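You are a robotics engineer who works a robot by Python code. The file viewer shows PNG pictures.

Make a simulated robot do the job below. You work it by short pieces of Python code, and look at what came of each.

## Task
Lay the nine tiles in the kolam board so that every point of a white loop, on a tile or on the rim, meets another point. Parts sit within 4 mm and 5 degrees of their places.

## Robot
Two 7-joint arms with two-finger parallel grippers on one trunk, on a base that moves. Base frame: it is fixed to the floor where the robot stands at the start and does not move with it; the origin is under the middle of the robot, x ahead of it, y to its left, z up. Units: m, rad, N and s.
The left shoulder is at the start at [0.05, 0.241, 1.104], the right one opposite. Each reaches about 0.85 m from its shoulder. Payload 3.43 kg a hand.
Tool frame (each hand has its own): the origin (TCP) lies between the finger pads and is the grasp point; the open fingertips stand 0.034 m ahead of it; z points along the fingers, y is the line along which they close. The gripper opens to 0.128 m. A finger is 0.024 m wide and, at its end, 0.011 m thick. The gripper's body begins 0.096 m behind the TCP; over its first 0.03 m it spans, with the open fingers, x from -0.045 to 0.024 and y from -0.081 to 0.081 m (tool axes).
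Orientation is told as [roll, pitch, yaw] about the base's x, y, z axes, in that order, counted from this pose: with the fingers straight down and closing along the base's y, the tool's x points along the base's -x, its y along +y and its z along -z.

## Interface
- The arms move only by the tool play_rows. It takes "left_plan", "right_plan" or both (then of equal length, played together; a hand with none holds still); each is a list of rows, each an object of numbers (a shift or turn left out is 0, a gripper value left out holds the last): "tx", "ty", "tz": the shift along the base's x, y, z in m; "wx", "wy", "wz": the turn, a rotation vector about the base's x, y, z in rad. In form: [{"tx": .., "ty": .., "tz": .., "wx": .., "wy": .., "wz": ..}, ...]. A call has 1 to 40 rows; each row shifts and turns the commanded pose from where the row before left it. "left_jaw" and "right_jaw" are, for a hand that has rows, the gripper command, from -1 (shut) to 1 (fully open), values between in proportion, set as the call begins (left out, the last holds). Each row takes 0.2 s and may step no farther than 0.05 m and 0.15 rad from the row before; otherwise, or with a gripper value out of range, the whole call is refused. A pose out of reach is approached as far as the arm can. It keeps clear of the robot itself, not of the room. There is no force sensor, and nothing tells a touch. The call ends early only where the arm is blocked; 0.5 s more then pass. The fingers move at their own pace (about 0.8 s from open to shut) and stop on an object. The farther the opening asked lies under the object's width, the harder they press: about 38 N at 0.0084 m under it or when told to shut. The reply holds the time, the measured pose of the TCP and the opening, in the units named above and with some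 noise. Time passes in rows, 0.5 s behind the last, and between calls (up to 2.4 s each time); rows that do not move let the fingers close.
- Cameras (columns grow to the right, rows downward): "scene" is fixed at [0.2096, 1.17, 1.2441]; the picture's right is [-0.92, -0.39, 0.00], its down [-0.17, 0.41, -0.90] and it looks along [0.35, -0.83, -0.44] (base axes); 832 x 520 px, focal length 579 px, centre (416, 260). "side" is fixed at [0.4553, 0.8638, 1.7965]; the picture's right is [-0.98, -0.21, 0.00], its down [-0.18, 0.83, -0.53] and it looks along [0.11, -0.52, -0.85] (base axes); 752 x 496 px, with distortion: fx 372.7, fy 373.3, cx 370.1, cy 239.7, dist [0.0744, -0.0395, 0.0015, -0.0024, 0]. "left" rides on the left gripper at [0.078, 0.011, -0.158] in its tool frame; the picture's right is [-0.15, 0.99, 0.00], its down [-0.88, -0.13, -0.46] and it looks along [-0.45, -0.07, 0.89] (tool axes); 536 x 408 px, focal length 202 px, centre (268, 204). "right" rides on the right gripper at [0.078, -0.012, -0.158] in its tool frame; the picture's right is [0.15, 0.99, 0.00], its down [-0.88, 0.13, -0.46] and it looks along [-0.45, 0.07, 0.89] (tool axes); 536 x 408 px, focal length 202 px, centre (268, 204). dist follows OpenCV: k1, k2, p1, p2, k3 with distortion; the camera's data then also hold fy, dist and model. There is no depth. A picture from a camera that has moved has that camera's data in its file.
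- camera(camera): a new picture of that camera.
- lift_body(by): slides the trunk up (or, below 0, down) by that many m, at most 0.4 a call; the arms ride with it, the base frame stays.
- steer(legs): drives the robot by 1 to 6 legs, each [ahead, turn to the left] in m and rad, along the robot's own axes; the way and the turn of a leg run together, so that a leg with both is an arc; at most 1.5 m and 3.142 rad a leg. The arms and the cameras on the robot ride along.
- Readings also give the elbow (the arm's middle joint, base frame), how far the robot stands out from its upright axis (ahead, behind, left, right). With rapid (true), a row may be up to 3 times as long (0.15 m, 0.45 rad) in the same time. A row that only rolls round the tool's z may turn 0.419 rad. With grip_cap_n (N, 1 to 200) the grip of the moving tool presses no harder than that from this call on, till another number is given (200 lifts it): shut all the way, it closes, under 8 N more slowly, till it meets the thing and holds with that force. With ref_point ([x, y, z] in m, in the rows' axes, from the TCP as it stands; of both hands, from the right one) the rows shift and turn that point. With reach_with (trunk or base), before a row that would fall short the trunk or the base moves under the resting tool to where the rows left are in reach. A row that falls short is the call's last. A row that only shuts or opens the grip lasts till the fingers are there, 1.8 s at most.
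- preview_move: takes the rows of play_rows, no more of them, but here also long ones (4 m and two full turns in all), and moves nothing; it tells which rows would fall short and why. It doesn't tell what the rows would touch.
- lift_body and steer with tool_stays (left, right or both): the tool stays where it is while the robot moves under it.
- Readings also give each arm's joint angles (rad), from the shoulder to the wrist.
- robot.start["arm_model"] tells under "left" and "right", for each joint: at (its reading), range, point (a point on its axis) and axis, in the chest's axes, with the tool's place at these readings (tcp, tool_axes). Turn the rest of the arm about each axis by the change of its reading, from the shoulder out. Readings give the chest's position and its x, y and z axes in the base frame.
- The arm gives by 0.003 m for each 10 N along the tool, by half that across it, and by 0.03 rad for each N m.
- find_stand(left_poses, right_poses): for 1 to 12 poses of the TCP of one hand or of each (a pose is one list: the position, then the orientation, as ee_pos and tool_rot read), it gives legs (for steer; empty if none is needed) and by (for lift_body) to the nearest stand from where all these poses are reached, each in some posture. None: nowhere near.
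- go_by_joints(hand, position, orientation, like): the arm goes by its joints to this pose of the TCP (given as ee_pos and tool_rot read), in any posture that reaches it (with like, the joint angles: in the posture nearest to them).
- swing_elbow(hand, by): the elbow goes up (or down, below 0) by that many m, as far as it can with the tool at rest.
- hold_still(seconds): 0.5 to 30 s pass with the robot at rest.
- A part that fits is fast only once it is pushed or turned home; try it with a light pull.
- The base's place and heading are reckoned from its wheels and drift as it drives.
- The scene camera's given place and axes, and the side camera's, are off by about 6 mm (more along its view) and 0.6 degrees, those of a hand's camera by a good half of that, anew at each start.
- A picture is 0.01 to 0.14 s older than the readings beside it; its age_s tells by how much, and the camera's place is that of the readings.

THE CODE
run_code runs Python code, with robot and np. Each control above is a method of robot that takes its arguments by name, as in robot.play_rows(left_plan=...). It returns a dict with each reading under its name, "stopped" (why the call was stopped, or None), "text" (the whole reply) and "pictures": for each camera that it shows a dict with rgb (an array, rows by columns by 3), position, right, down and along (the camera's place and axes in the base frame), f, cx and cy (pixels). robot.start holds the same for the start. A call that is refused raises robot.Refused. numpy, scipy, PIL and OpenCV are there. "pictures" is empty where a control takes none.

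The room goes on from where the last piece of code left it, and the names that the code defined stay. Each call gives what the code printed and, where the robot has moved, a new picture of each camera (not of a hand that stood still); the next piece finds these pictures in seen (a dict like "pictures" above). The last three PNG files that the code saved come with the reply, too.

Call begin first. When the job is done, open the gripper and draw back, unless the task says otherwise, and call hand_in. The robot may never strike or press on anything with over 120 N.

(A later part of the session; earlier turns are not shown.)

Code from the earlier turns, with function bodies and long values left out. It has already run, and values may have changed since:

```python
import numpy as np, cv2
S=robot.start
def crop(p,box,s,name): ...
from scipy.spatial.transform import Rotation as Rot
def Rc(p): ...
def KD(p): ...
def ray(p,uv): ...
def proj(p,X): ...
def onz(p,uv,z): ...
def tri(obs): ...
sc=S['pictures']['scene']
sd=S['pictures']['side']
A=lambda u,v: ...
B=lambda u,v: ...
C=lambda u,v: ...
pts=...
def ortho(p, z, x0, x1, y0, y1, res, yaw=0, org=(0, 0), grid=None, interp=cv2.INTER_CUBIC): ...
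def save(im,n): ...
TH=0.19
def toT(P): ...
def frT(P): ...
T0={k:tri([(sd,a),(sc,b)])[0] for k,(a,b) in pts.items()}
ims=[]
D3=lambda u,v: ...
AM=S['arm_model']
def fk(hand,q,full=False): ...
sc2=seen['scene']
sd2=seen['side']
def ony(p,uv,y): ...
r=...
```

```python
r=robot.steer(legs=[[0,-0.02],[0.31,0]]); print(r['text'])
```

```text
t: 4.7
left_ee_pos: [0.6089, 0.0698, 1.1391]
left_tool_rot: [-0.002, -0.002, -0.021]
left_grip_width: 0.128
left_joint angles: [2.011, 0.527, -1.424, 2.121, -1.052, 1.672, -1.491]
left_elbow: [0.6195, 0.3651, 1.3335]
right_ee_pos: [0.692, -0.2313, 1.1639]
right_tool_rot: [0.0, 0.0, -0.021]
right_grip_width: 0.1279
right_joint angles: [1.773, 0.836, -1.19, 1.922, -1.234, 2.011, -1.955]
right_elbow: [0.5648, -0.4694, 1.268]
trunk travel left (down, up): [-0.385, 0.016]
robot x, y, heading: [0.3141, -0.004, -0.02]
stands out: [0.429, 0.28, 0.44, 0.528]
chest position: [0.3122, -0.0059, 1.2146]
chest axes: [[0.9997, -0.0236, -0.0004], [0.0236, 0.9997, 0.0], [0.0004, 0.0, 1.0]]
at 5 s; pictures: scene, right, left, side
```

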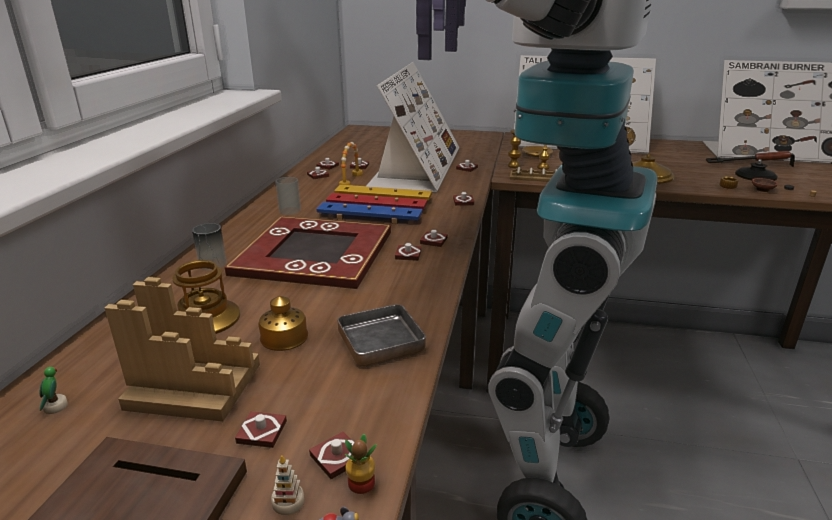

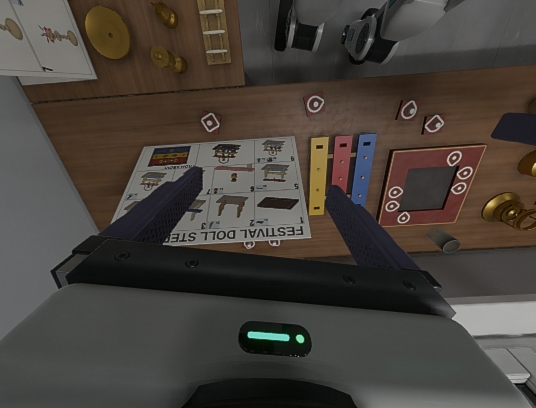

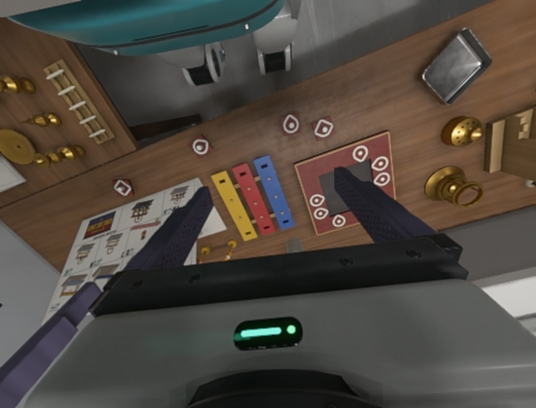

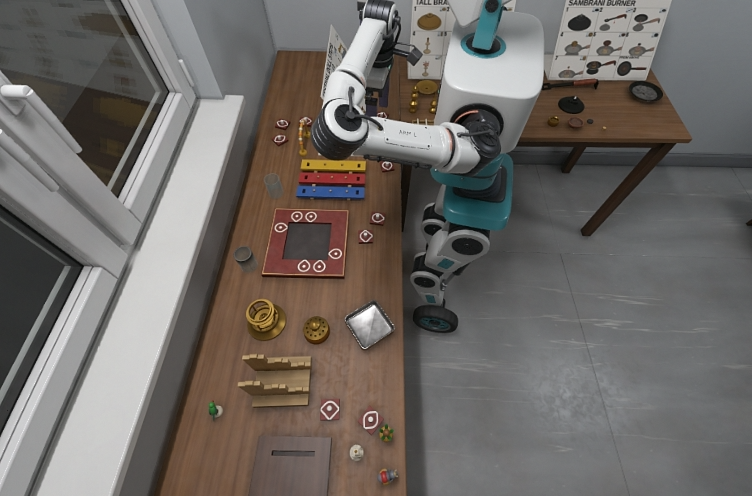

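```python
log=[dict(seen)]
r=robot.steer(legs=[[0,0.42]]); print(r['text'])
pl=robot.camera(camera='left')['pictures']['left']; pr=robot.camera(camera='right')['pictures']['right']
save(ortho(pr,0.742,0.2,1.15,-0.8,0.4,0.0012,yaw=TH,grid=0.1),'a.png')
save(ortho(pl,0.742,0.2,1.15,-0.4,0.8,0.0012,yaw=TH,grid=0.1),'b.png')
```

```text
t: 6.7
left_ee_pos: [0.5518, 0.1847, 1.1396]
left_tool_rot: [0.0, 0.0, 0.399]
left_grip_width: 0.128
left_joint angles: [2.011, 0.527, -1.424, 2.121, -1.052, 1.672, -1.491]
left_elbow: [0.4447, 0.4633, 1.3377]
right_ee_pos: [0.7511, -0.057, 1.1637]
right_tool_rot: [0.0, 0.001, 0.398]
right_grip_width: 0.1279
right_joint angles: [1.772, 0.836, -1.19, 1.922, -1.234, 2.011, -1.955]
right_elbow: [0.734, -0.3265, 1.2654]
trunk travel left (down, up): [-0.385, 0.016]
robot x, y, heading: [0.3153, -0.0063, 0.398]
stands out: [0.429, 0.28, 0.44, 0.527]
chest position: [0.312, -0.0057, 1.2146]
chest axes: [[0.922, 0.3871, 0.0], [-0.3871, 0.922, -0.0001], [0.0, 0.0001, 1.0]]
at 7 s; pictures: scene, right, left, side, a.png, b.png
```

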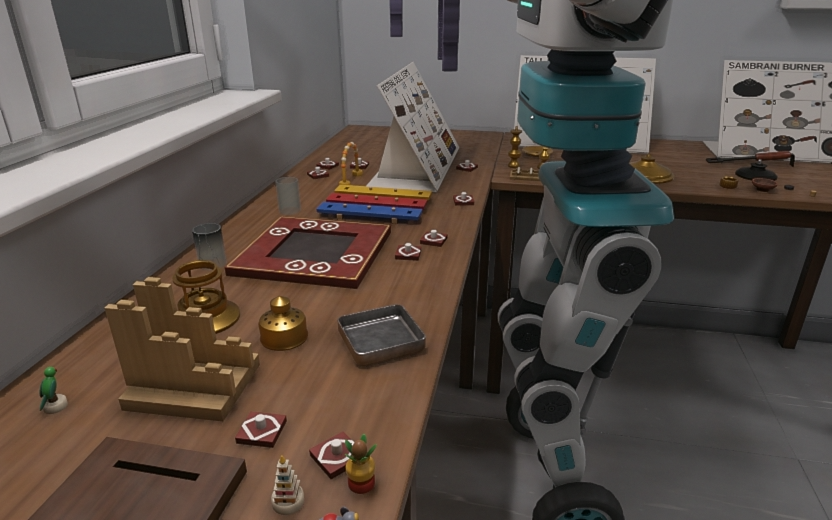

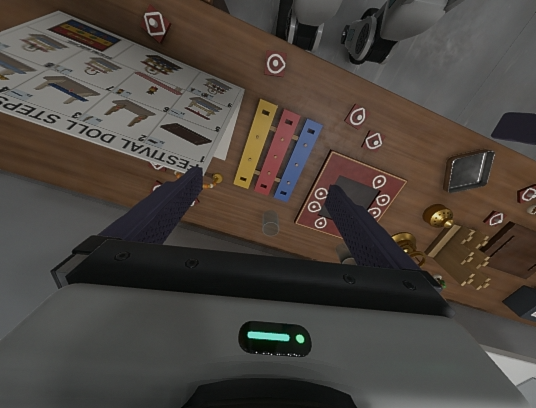

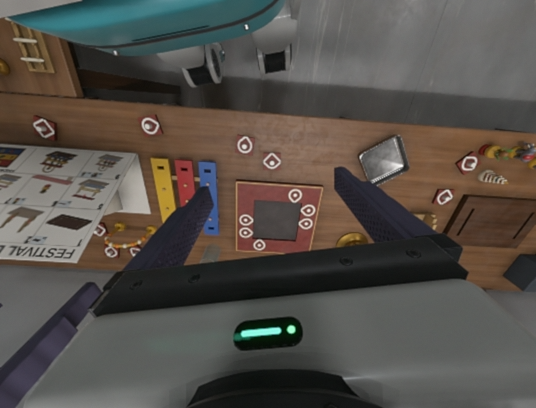

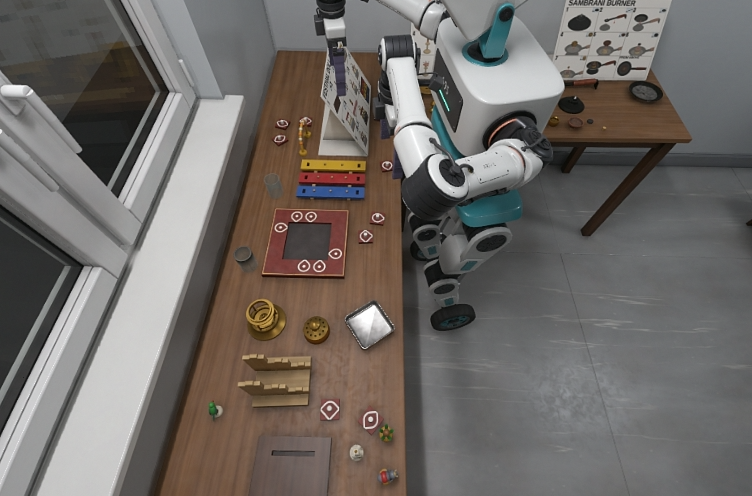

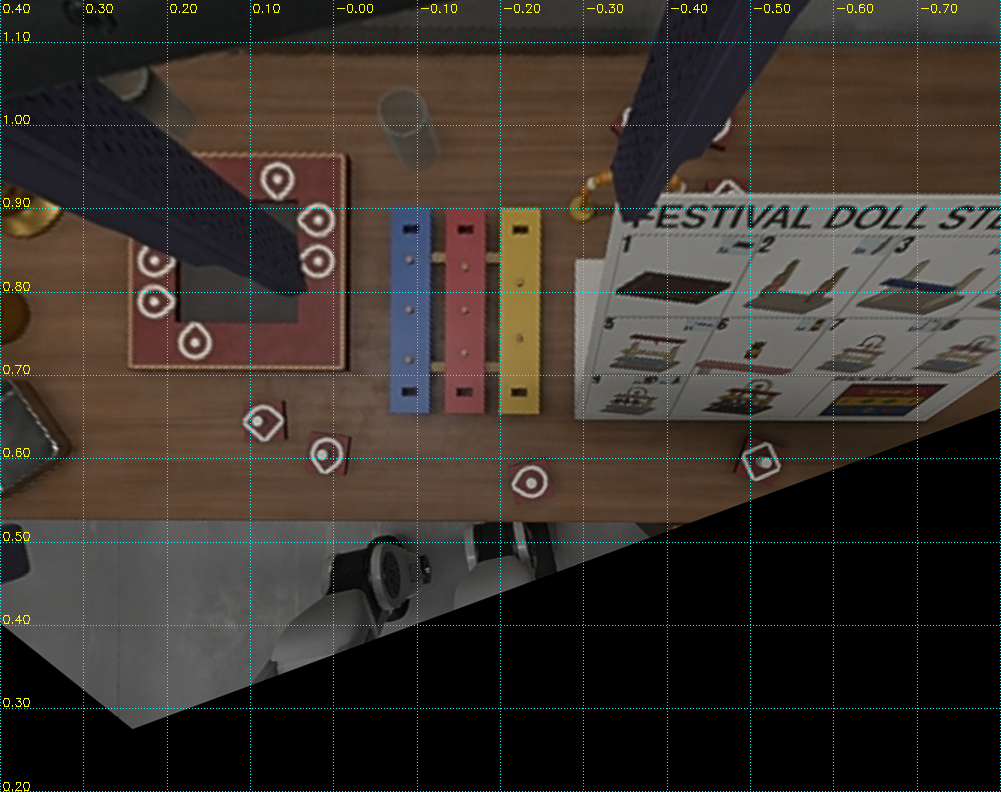

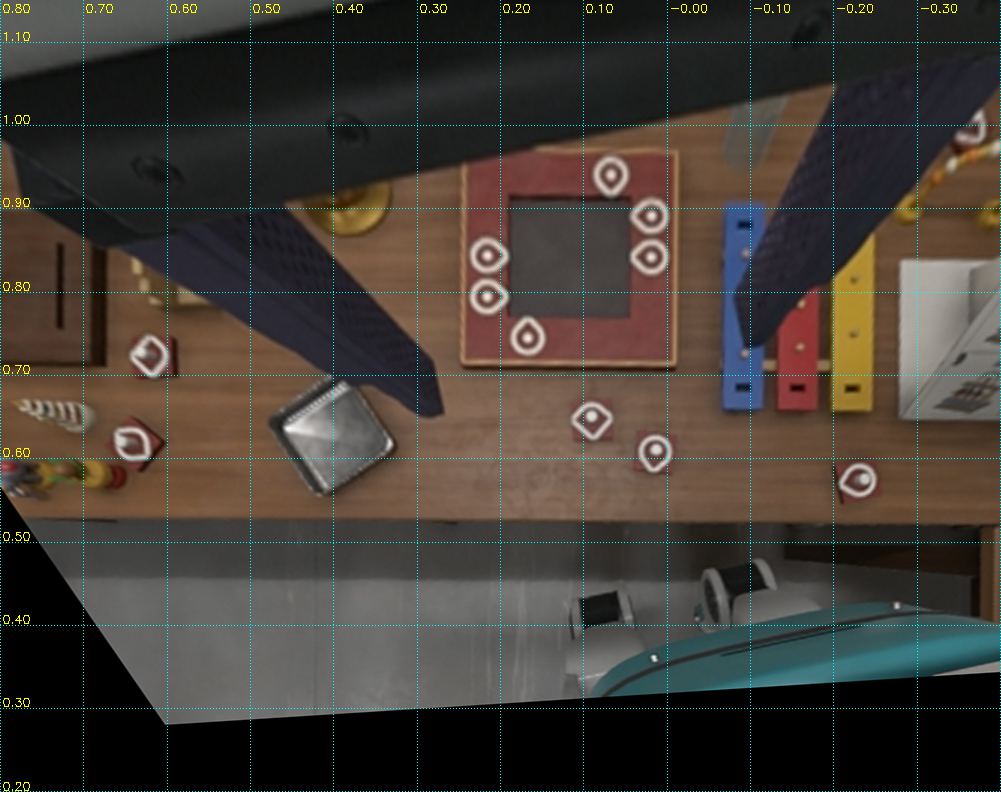

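```python
R0=np.diag([-1.,1,-1])
def Rz(a): return Rot.from_rotvec([0,0,a]).as_matrix()
def rpy2R(e): return Rot.from_euler('xyz',e).as_matrix()@R0
def R2rpy(R): return Rot.from_matrix(R@R0).as_euler('xyz')
last=None
def upd(r):
    global last; last=r
    if r['stopped']: print('STOPPED',r['stopped']); print(r['text'])
    return r
def pose(h,r=None):
    r=r or last; return np.array(r[h+'_ee_pos']),rpy2R(r[h+'_tool_rot'])
CMD={}
def sync(h):
    CMD[h]=pose(h)
def yawT(R): return (R2rpy(R)[2]-TH+np.pi)%(2*np.pi)-np.pi
def show(h):
    p,R=pose(h); print(h,'T',toT(p),'rp',R2rpy(R)[:2],'yawT %.3f'%yawT(R),'w',last[h+'_grip_width'],'q',last[h+'_joint angles'],'el',toT(np.array(last[h+'_elbow'])),'chestz',last['chest position'][2])
def mkrows(p0,Ra,p1,Rb,step=0.03,astep=0.12,rv=None,nmin=1):
    d=p1-p0
    if rv is None: rv=Rot.from_matrix(Rb@Ra.T).as_rotvec()
    n=max(nmin,int(np.ceil(np.linalg.norm(d)/step)),int(np.ceil(np.linalg.norm(rv)/astep)))
    return [dict(tx=float(d[0]/n),ty=float(d[1]/n),tz=float(d[2]/n),wx=float(rv[0]/n),wy=float(rv[1]/n),wz=float(rv[2]/n)) for _ in range(n)]
def RT(yaw,lean=(0,0,0)):
    # yaw in the table frame; lean = rotation vector in the table frame
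    return Rz(TH)@Rot.from_rotvec(lean).as_matrix()@Rz(yaw)@R0
def mv(h,pT=None,R=None,step=0.03,astep=0.12,jaw=None,rv=None,prev=False,nmin=1,**kw):
    p0,Ra=CMD[h]
    p1=p0 if pT is None else frT(np.array(pT,float)); Rb=Ra if R is None else R
    rows=mkrows(p0,Ra,p1,Rb,step,astep,rv,nmin)
    if prev:
        r=robot.preview_move(**{h+'_plan':rows}); print(r['text']); return r
    if jaw is not None: kw[h+'_jaw']=jaw
    for i in range(0,len(rows),40):
        r=upd(robot.play_rows(**{h+'_plan':rows[i:i+40]},**kw))
        if r['stopped']: sync(h); raise RuntimeError('stopped')
    CMD[h]=(p1,Rb)
    e=np.linalg.norm(pose(h)[0]-p1)
    if e>0.004: print('pos err',e, r['text'])
    return r
r=upd(robot.steer(legs=[[0.045,0]])); print(r['text'])
sync('left');sync('right')
r=mv('left',[0.76,0.14,1.0],RT(0),prev=True)
r=robot.camera(camera='left'); print(r.keys(), r['text'])
```

```text
t: 7.9
left_ee_pos: [0.5948, 0.2016, 1.1393]
left_tool_rot: [0.0, 0.0, 0.397]
left_grip_width: 0.128
left_joint angles: [2.011, 0.527, -1.424, 2.121, -1.052, 1.672, -1.491]
left_elbow: [0.4844, 0.4779, 1.3337]
right_ee_pos: [0.7906, -0.0406, 1.1634]
right_tool_rot: [0.001, 0.002, 0.395]
right_grip_width: 0.1279
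right_joint angles: [1.772, 0.836, -1.19, 1.922, -1.234, 2.011, -1.955]
right_elbow: [0.7743, -0.3098, 1.2664]
trunk travel left (down, up): [-0.385, 0.016]
robot x, y, heading: [0.3559, 0.0079, 0.399]
stands out: [0.429, 0.28, 0.44, 0.528]
chest position: [0.3553, 0.0126, 1.2135]
chest axes: [[0.9226, 0.3857, -0.0007], [-0.3857, 0.9226, 0.0], [0.0006, 0.0002, 1.0]]
every row is in reach
dict_keys(['stopped', 'text', 'taken', 'pictures']) taken
at 8 s; pictures: scene, right, left, side
```

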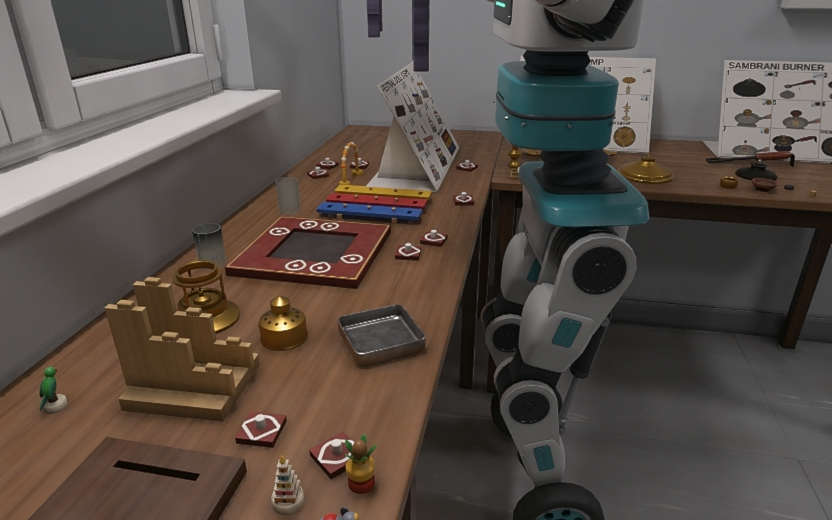

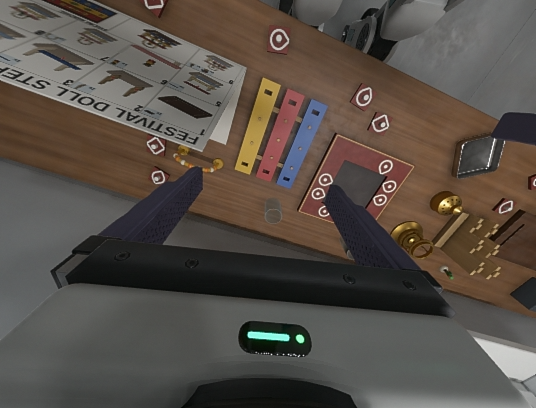

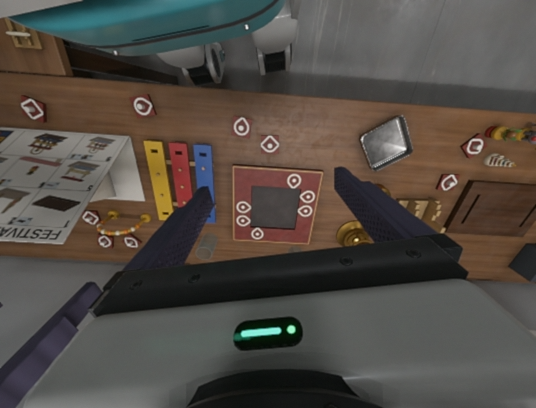

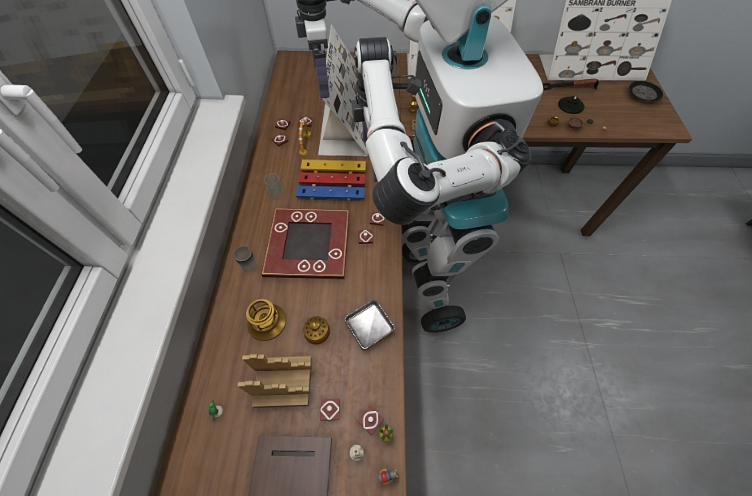

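```python
mv('left',[0.82,0.12,0.92],RT(0)); show('left')
def snap(h): return robot.camera(camera=h)['pictures'][h]
ps=[snap('left') for i in range(6)]
for p in ps: print(p['position'],p['right'],p['along'],p['age_s'])
for i in range(4):
    upd(robot.hold_still(seconds=0.5)); show('left')
print(toT(CMD['left'][0]))
crop(ps[-1],(120,20,420,280),3.5,'a.png')
```

```text
left T [0.8178 0.1205 0.9189] rp [-0.001  0.004] yawT -0.002 w 0.128 q [1.545, 0.361, -1.724, 1.477, -1.574, 1.408, -2.232] el [0.6233 0.345  1.2045] chestz 1.215
[0.7036 0.2685 1.0777] [-0.0403  0.9992 -0.001 ] [ 0.4521  0.0173 -0.8917] 0.052
[0.7036 0.2685 1.0777] [-0.0403  0.9992 -0.001 ] [ 0.4521  0.0173 -0.8917] 0.052
[0.7036 0.2685 1.0777] [-0.0403  0.9992 -0.001 ] [ 0.4521  0.0173 -0.8917] 0.052
[0.7036 0.2685 1.0777] [-0.0403  0.9992 -0.001 ] [ 0.4521  0.0173 -0.8917] 0.052
[0.7036 0.2685 1.0777] [-0.0403  0.9992 -0.001 ] [ 0.4521  0.0173 -0.8917] 0.052
[0.7036 0.2685 1.0777] [-0.0403  0.9992 -0.001 ] [ 0.4521  0.0173 -0.8917] 0.052
left T [0.8184 0.1212 0.9191] rp [0.    0.002] yawT -0.002 w 0.128 q [1.546, 0.363, -1.724, 1.477, -1.578, 1.407, -2.231] el [0.621  0.3405 1.2049] chestz 1.215
left T [0.8182 0.1212 0.9191] rp [0.    0.002] yawT -0.002 w 0.128 q [1.546, 0.363, -1.724, 1.477, -1.578, 1.407, -2.231] el [0.621  0.3405 1.2049] chestz 1.215
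left T [0.8183 0.1211 0.9191] rp [0.    0.002] yawT -0.002 w 0.128 q [1.546, 0.363, -1.724, 1.477, -1.578, 1.407, -2.231] el [0.621  0.3405 1.2049] chestz 1.215
left T [0.8183 0.1212 0.9191] rp [0.    0.002] yawT -0.002 w 0.128 q [1.546, 0.363, -1.724, 1.477, -1.578, 1.407, -2.231] el [0.621  0.3405 1.2049] chestz 1.215
[0.82 0.12 0.92]
at 12 s; pictures: scene, left, side, a.png
```

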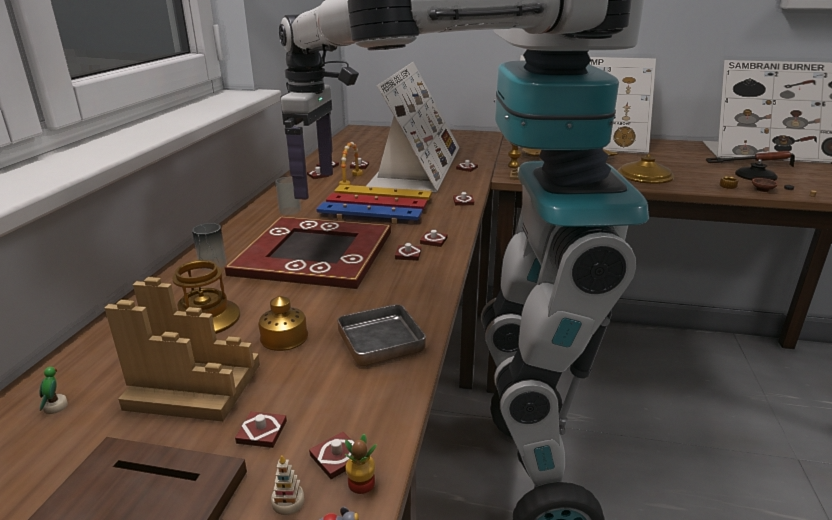

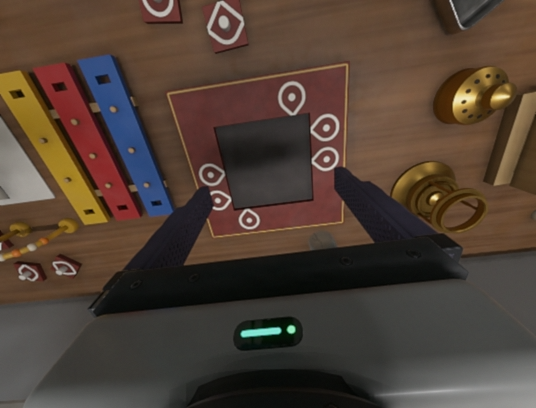

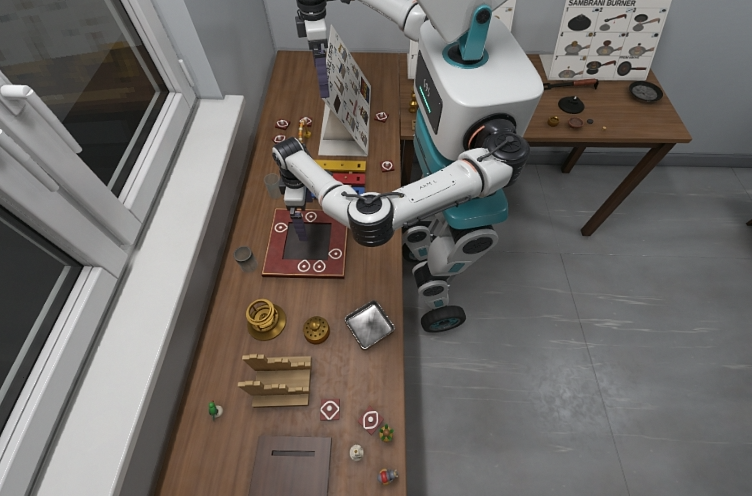

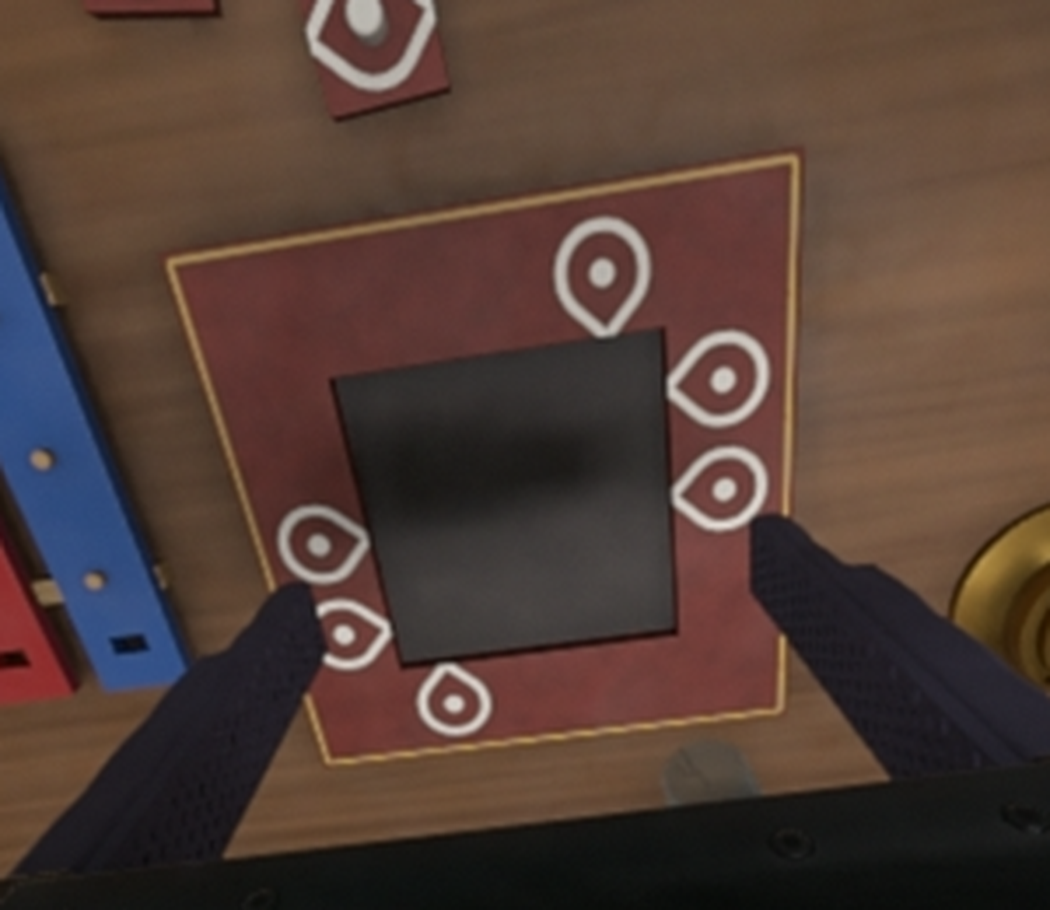

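```python
def view(h,wait=0.5):
    upd(robot.hold_still(seconds=wait)); p=snap(h); p=dict(p); p['tcp'],p['Rt']=pose(h); p['hand']=h; p['q']=last[h+'_joint angles']; p['w']=last[h+'_grip_width']; p['cmd']=CMD[h]; return p
VL=[view('left')]
for pT,yaw,ln in [([0.84,0.12,0.84],0,(0,0,0)),([0.86,0.18,0.86],-0.4,(0,0,0)),([0.80,0.08,0.86],0.6,(0,0,0)),([0.84,0.12,0.84],1.57,(0,0,0)),([0.82,0.10,0.92],1.57,(0,0,0)),([0.80,0.13,0.87],2.4,(0,0,0)),([0.80,0.12,0.84],3.14,(0,0,0)),([0.78,0.12,0.93],3.14,(0,0,0)),([0.80,0.12,0.88],2.0,(0.2,0,0)),([0.82,0.12,0.88],0.8,(0,-0.25,0)),([0.72,0.08,0.86],0.0,(0,0,0))]:
    mv('left',pT,RT(yaw,ln),astep=0.14); VL.append(view('left')); show('left')
def sheet(ims,n,name,s=1):
    ims=list(ims)
    while len(ims)%n: ims.append(np.zeros_like(ims[0]))
    im=np.vstack([np.hstack(ims[i:i+n]) for i in range(0,len(ims),n)])
    if s!=1: im=cv2.resize(im,None,fx=s,fy=s,interpolation=cv2.INTER_CUBIC)
    save(im,name)
sheet([ortho(p,0.76,0.55,1.0,-0.05,0.3,0.001,yaw=TH,grid=0.1)[:450,:350] for p in VL],4,'a.png')
```

```text
left T [0.8393 0.1208 0.8393] rp [0.002 0.002] yawT -0.001 w 0.128 q [1.407, 0.278, -1.777, 1.276, -1.653, 1.286, -2.32] el [0.6277 0.3189 1.16  ] chestz 1.215
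left T [0.8587 0.1801 0.8596] rp [-0.002  0.   ] yawT -0.396 w 0.128 q [1.442, 0.367, -1.756, 1.218, -1.604, 1.312, -2.878] el [0.6188 0.3439 1.1714] chestz 1.215
left T [0.7996 0.0804 0.8606] rp [-0.    -0.004] yawT 0.602 w 0.128 q [1.45, 0.278, -1.78, 1.484, -1.67, 1.319, -1.515] el [0.6308 0.3186 1.172 ] chestz 1.2139
left T [0.8411 0.1206 0.8397] rp [ 0.003 -0.001] yawT 1.566 w 0.128 q [1.391, 0.278, -1.745, 1.274, -1.674, 1.311, -0.757] el [0.6278 0.3147 1.1578] chestz 1.2139
left T [0.8195 0.0997 0.9219] rp [-0.002 -0.002] yawT 1.573 w 0.128 q [1.527, 0.316, -1.695, 1.461, -1.6, 1.431, -0.623] el [0.6289 0.3271 1.2002] chestz 1.2157
left T [0.7996 0.1299 0.8713] rp [ 0.002 -0.003] yawT 2.400 w 0.128 q [1.431, 0.408, -1.726, 1.531, -1.693, 1.36, 0.201] el [0.6104 0.3544 1.1741] chestz 1.2157
left T [0.7996 0.1189 0.8406] rp [-0.002  0.   ] yawT 3.139 w 0.128 q [1.384, 0.374, -1.744, 1.494, -1.733, 1.321, 0.948] el [0.614  0.3467 1.153 ] chestz 1.2124
left T [0.7812 0.1208 0.9309] rp [-0.004  0.   ] yawT 3.139 w 0.128 q [1.525, 0.449, -1.656, 1.672, -1.623, 1.473, 1.018] el [0.6091 0.363  1.197 ] chestz 1.2124
left T [0.7985 0.1203 0.8799] rp [-0.083 -0.183] yawT 2.008 w 0.128 q [1.497, 0.262, -1.794, 1.491, -1.724, 1.497, -0.087] el [0.6332 0.3128 1.1832] chestz 1.2124
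left T [0.8203 0.1202 0.8797] rp [-0.181 -0.173] yawT 0.816 w 0.128 q [1.552, 0.44, -1.874, 1.71, -1.874, 1.154, -1.176] el [0.6079 0.366  1.2003] chestz 1.2124
left T [0.7223 0.0796 0.8613] rp [-0.003  0.001] yawT 0.000 w 0.128 q [1.548, 0.367, -1.93, 1.824, -1.686, 1.218, -1.866] el [0.6208 0.3433 1.1996] chestz 1.2141
at 36 s; pictures: scene, left, side, a.png
```

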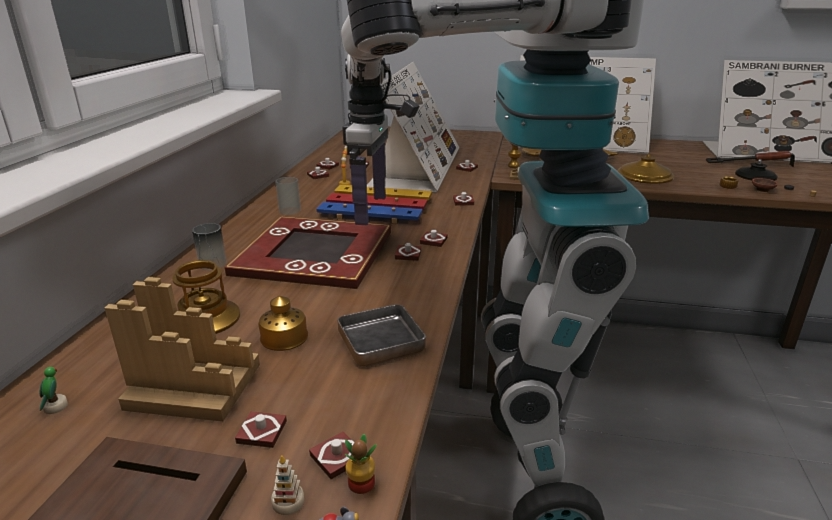

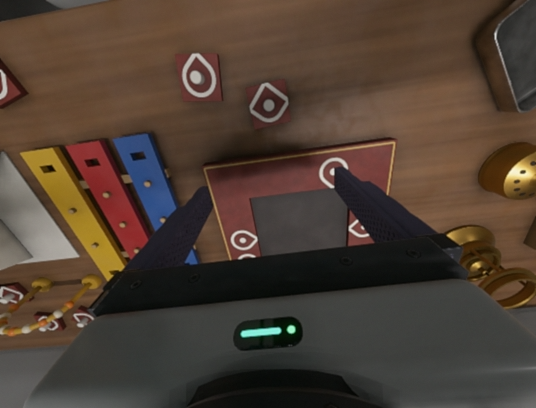

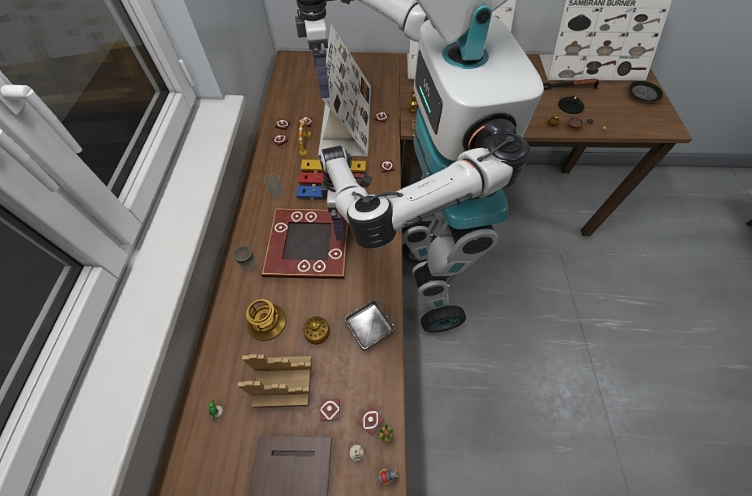

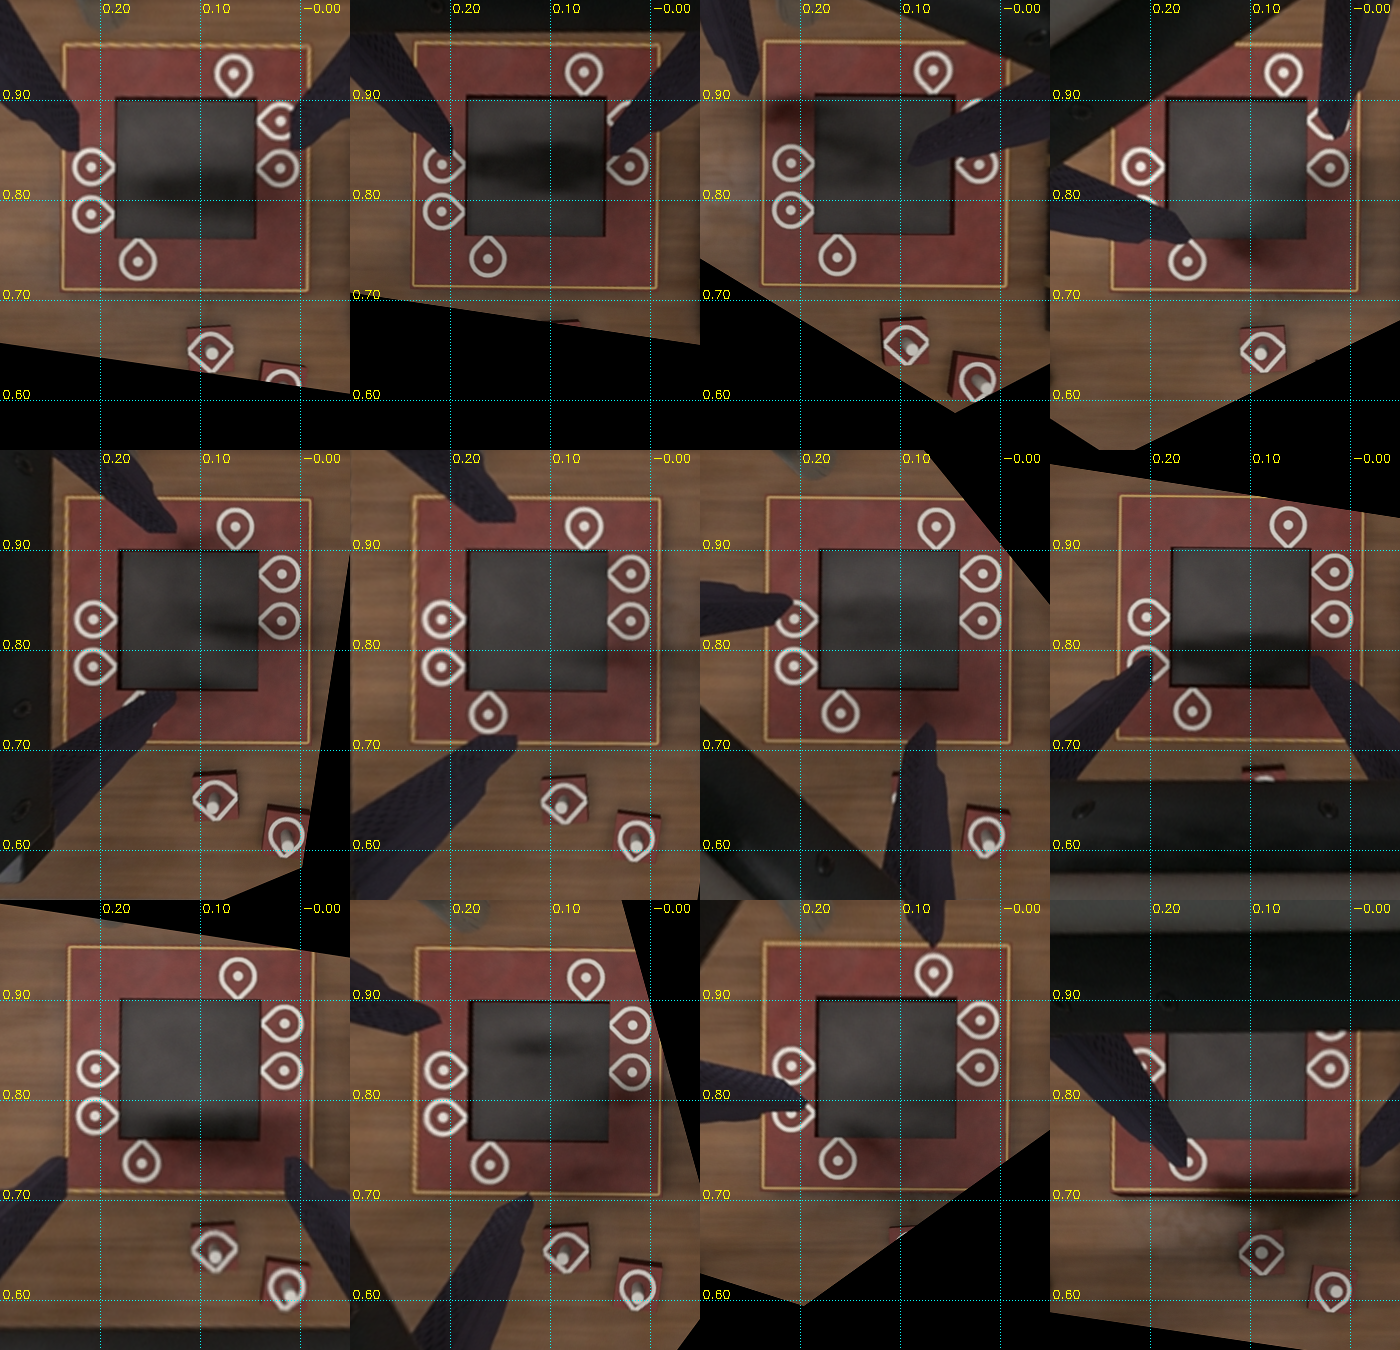

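```python
from scipy.optimize import least_squares
from scipy import ndimage as ndi
CAL={'left':np.zeros(6),'right':np.zeros(6)}
def corr(p,c=None,n=None):
    # corrected camera: c = mount error (cam axes), n = per-view pose error (base axes, about the camera)
    c=CAL[p['hand']] if c is None else c
    R=Rc(p); q=dict(p); pos=np.array(p['position'])+R@c[:3]; R=R@Rot.from_rotvec(c[3:6]).as_matrix()
    if n is not None:
        Rn=Rot.from_rotvec(n[3:]).as_matrix(); t=p['tcp']
        pos=t+Rn@(pos-t)+n[:3]; R=Rn@R
    q['position']=pos;q['right'],q['down'],q['along']=R.T; return q
def pj(p,X):
    Y=(np.atleast_2d(X)-p['position'])@np.array([p['right'],p['down'],p['along']]).T
    return np.stack([p['f']*Y[:,0]/Y[:,2]+p['cx'],p['f']*Y[:,1]/Y[:,2]+p['cy']],-1)
def bp(p,uv,z):
    uv=np.atleast_2d(uv); d=np.c_[(uv[:,0]-p['cx'])/p['f'],(uv[:,1]-p['cy'])/p['f'],np.ones(len(uv))]@np.array([p['right'],p['down'],p['along']])
    return p['position']+d*((z-p['position'][2])/d[:,2])[:,None]
def samp(p,X,ch=None):
    uv=pj(p,X.reshape(-1,3)); im=p['rgb'].astype('f4')
    sh=X.shape[:-1]
    U=uv[:,0].reshape(sh).astype('f4');V=uv[:,1].reshape(sh).astype('f4')
    if U.ndim==1: U=U[None];V=V[None]
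    o=np.stack([ndi.map_coordinates(im[...,k],[V,U],order=1,cval=np.nan) for k in range(3)],-1)
    return o.reshape(*sh,3)
DOTS=np.array([(2,-1),(1,-2),(0,-2),(0,2),(-1,2),(-2,1)],float)
def B2W(b,xy,dz=0):
    xy=np.atleast_2d(xy); a=TH+b[3]; c,s=np.cos(a),np.sin(a); o=frT(np.array([b[0],b[1],b[2]]))
    return np.stack([o[0]+c*xy[...,0]-s*xy[...,1],o[1]+s*xy[...,0]+c*xy[...,1],np.zeros(xy.shape[:-1])+o[2]+dz],-1)
def W2B(b,X):
    a=TH+b[3]; c,s=np.cos(a),np.sin(a); o=frT(np.array([b[0],b[1],b[2]])); d=X-o
    return np.stack([c*d[...,0]+s*d[...,1],-s*d[...,0]+c*d[...,1]],-1)
def boardfeat(p,q,b,rng=0.006):
    # returns dots [(i,uv)], line points [(side,uv)]
    dots=[];lines=[]
    g=np.arange(-0.0095,0.00951,0.0005); G=np.stack(np.meshgrid(g,g,indexing='ij'),-1); rr=np.linalg.norm(G,axis=-1)
    for i,d in enumerate(DOTS):
        c=d*b[4]; ok=True
        for it in range(5):
            I=samp(q,B2W(b,c+G))
            if np.isnan(I).any(): ok=False;break
            w=I[...,1]+I[...,2]; bg=np.median(w[(rr>0.008)]); pk=w.max()
            ww=np.clip(w-bg-0.15*(pk-bg),0,None)*(rr<0.0085)
            if ww.sum()<=0 or pk-bg<80: ok=False;break
            c=c+(G*ww[...,None]).sum((0,1))/ww.sum()
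        if not ok or np.linalg.norm(c-d*b[4])>rng: continue
        ring=I[(rr>0.0075)&(rr<0.0095)]
        if (ring[:,0]-ring[:,2]).min()<12: continue
        dots.append((i,pj(q,B2W(b,c))[0]))
    t=np.arange(-rng-0.002,rng+0.002,0.00025)
    for s,(nx,ny) in enumerate([(1,0),(0,1),(-1,0),(0,-1)]):
        n=np.array([nx,ny],float); e=np.array([-ny,nx],float)
        for a in np.linspace(-0.11,0.11,12):
            al=np.linspace(-.006,.006,9)
            P=n*(b[5]+t)[:,None,None]+e*(a+al)[None,:,None]
            I=samp(q,B2W(b,P))
            if np.isnan(I).any(): continue
            if (I[...,0]-I[...,2]).min()<5: continue
            w=I[...,1].mean(1); k=np.argmax(I[...,1].mean(1)-0.7*I[...,2].mean(1))
            if k<10 or k>len(t)-11: continue
            lo=max(w[k-10],w[k+10]); 
            if w[k]-lo<12: continue
            ww=np.clip(w[k-10:k+11]-(lo+0.3*(w[k]-lo)),0,None); tc=(ww*t[k-10:k+11]).sum()/ww.sum()
            lines.append((s,pj(q,B2W(b,n*(b[5]+tc)+e*a))[0]))
    return dots,lines
NS=np.array([(1,0),(0,1),(-1,0),(0,-1)],float)
def bres(q,b,F):
    r=[]
    if F[0]:
        ii=[i for i,_ in F[0]]; uv=np.array([u for _,u in F[0]])
        r.append(((W2B(b,bp(q,uv,b[2]))-DOTS[ii]*b[4])/0.00015).ravel())
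    if F[1]:
        ii=[i for i,_ in F[1]]; uv=np.array([u for _,u in F[1]])
        r.append(((W2B(b,bp(q,uv,b[2]))*NS[ii]).sum(1)-b[5])/0.0004)
    return np.concatenate(r) if r else np.zeros(0)
SN=np.array([.0006]*3+[.002]*3)
def calib(V,h,b0,fixb=False,rng=0.006,NN=None):
    Fs=[boardfeat(p,corr(p,None,None if NN is None else NN[i]),b0,rng) for i,p in enumerate(V)]
    def res(x):
        c=x[:6];b=x[6:12]; r=[c[:3]/0.004,c[3:]/0.008]
        if fixb: r.append((b[4:]-b0[4:])/1e-5)
        for i,(p,F) in enumerate(zip(V,Fs)):
            n=x[12+6*i:18+6*i]; r+=[n/SN,bres(corr(p,c,n),b,F)]
        return np.concatenate(r)
    s=least_squares(res,np.r_[CAL[h],b0,np.zeros(6*len(V))],loss='soft_l1',x_scale=1e-3)
    x=s.x; cov=np.linalg.inv(s.jac.T@s.jac)
    print('cal',x[:6]*1e3,'board',x[6:12],'\nsd',np.sqrt(np.diag(cov))[:12]*1e3)
    for i,(p,F) in enumerate(zip(V,Fs)):
        n=x[12+6*i:18+6*i]; print(i,len(F[0]),len(F[1]),np.round(n*1e3,2),'rms %.2f'%np.sqrt(np.mean(bres(corr(p,x[:6],n),x[6:12],F)**2)))
    return x[:6],x[6:12],x[12:].reshape(-1,6)
b0=np.array([0.832,0.114,0.759,-0.005,0.0475,0.123])
c,b,NN=calib(VL,'left',b0); CAL['left']=c
c,b,NN=calib(VL,'left',b,rng=0.003,NN=NN); CAL['left']=c; BD=b
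```

```text
cal [-2.0583  0.4135 -4.496   2.2985 -2.7898  4.3898] board [ 0.8334  0.1122  0.7592 -0.0139  0.0479  0.1241] 
sd [0.4576 1.5667 2.8911 0.8411 2.0938 3.592  0.3072 0.2706 3.3368 4.067  0.1976 0.5114]
0 6 40 [ 1.64  0.35  0.03  1.23 -1.42 -1.84] rms 0.23
1 5 39 [-0.62  0.08  0.22  0.66 -0.64  1.75] rms 0.20
2 4 32 [-0.36 -0.23  0.5   0.9   0.23 -0.1 ] rms 0.22
3 4 30 [-0.27 -0.22 -1.66  1.36  0.64 -1.29] rms 0.40
4 5 40 [ 0.57  0.68 -0.17  0.65 -2.06 -1.09] rms 0.27
5 6 41 [ 0.56 -0.32 -0.35  0.47 -0.46 -0.87] rms 0.31
6 6 37 [-0.34 -0.31  0.42  0.29 -1.07  0.09] rms 0.33
7 5 31 [-0.64 -0.08  0.25  0.57 -0.75  1.11] rms 0.31
8 6 38 [ 0.21 -0.41  0.64  0.76 -0.95  1.48] rms 0.34
9 6 36 [ 0.71  0.61 -0.15  0.84 -1.35  1.15] rms 0.31
10 5 39 [-0.79 -0.04 -0.25  0.37  1.17 -0.03] rms 0.29
11 1 21 [ 0.17  0.18 -0.26  0.61  0.38 -0.62] rms 0.11
cal [-2.0848  0.4371 -4.4873  2.3608 -2.6915  4.3158] board [ 0.8334  0.1122  0.7592 -0.0138  0.0479  0.1241] 
sd [0.4566 1.5653 2.8905 0.8387 2.0907 3.5851 0.3057 0.2698 3.3349 4.0593 0.1972 0.5104]
0 6 42 [ 1.65  0.33  0.03  1.34 -1.45 -1.79] rms 0.23
1 5 41 [-0.62  0.09  0.21  0.73 -0.61  1.8 ] rms 0.21
2 4 42 [-0.36 -0.23  0.5   0.95  0.3  -0.1 ] rms 0.20
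3 4 30 [-0.27 -0.22 -1.67  1.36  0.57 -1.29] rms 0.40
4 5 40 [ 0.57  0.67 -0.17  0.7  -2.11 -1.09] rms 0.27
5 6 41 [ 0.54 -0.33 -0.35  0.56 -0.6  -0.87] rms 0.31
6 6 38 [-0.32 -0.31  0.41  0.31 -1.04  0.08] rms 0.33
7 5 33 [-0.64 -0.08  0.26  0.57 -0.85  1.15] rms 0.30
8 6 41 [ 0.19 -0.39  0.63  0.71 -1.09  1.5 ] rms 0.34
9 6 37 [ 0.72  0.61 -0.15  0.85 -1.34  1.12] rms 0.32
10 5 40 [-0.8  -0.03 -0.25  0.4   1.13 -0.05] rms 0.29
11 1 21 [ 0.17  0.19 -0.23  0.65  0.37 -0.66] rms 0.12
at 36 s; pictures: none, as the robot has not moved
```

```python
mv('left',[0.70,0.07,0.825],RT(0)); V1=[view('left')]; show('left')
mv('left',[0.65,0.09,0.825],RT(0),jaw=-0.5); V1.append(view('left',1.0)); show('left')
def overlay(p,box,s,polys,col=(0,255,0)):
    im=cv2.resize(p['rgb'][box[1]:box[3],box[0]:box[2]],None,fx=s,fy=s,interpolation=cv2.INTER_CUBIC)
    im=np.ascontiguousarray((255*(im/255.)**0.6).astype('u1'))
    for P in polys:
        uv=(proj(p,P)-box[:2]+0.5)*s-0.5
        cv2.polylines(im,[np.round(uv*16).astype('i4')],False,col,1,cv2.LINE_AA,4)
    return im
def fingers(p):
    o=[]
    for sg in(1,-1):
        y=sg*p['w']/2;y2=y+sg*0.011
        P=np.array([(0.012,y,0),(0.012,y,.034),(-0.012,y,.034),(-0.012,y,0),(-0.012,y,.034),(-0.012,y2,.034),(0.012,y2,.034),(0.012,y,.034)])
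        o.append(p['tcp']+P@p['Rt'].T)
    return o
save(overlay(corr(V1[0]),(170,140,370,240),6,fingers(V1[0])),'a.png')
save(overlay(corr(V1[1]),(190,90,350,240),7,fingers(V1[1])),'b.png')
crop(V1[0],(150,20,340,160),6,'c.png')
```

```text
left T [0.6989 0.0691 0.8261] rp [-0.003  0.001] yawT 0.001 w 0.128 q [1.48, 0.339, -1.977, 1.845, -1.782, 1.175, -1.778] el [0.6227 0.3353 1.1803] chestz 1.2141
left T [0.6493 0.0871 0.8277] rp [-0.002 -0.001] yawT -0.001 w 0.0316 q [1.489, 0.433, -2.021, 2.049, -1.88, 1.182, -1.653] el [0.6085 0.3627 1.1783] chestz 1.2141
at 39 s; pictures: scene, left, side, a.png, b.png, c.png
```

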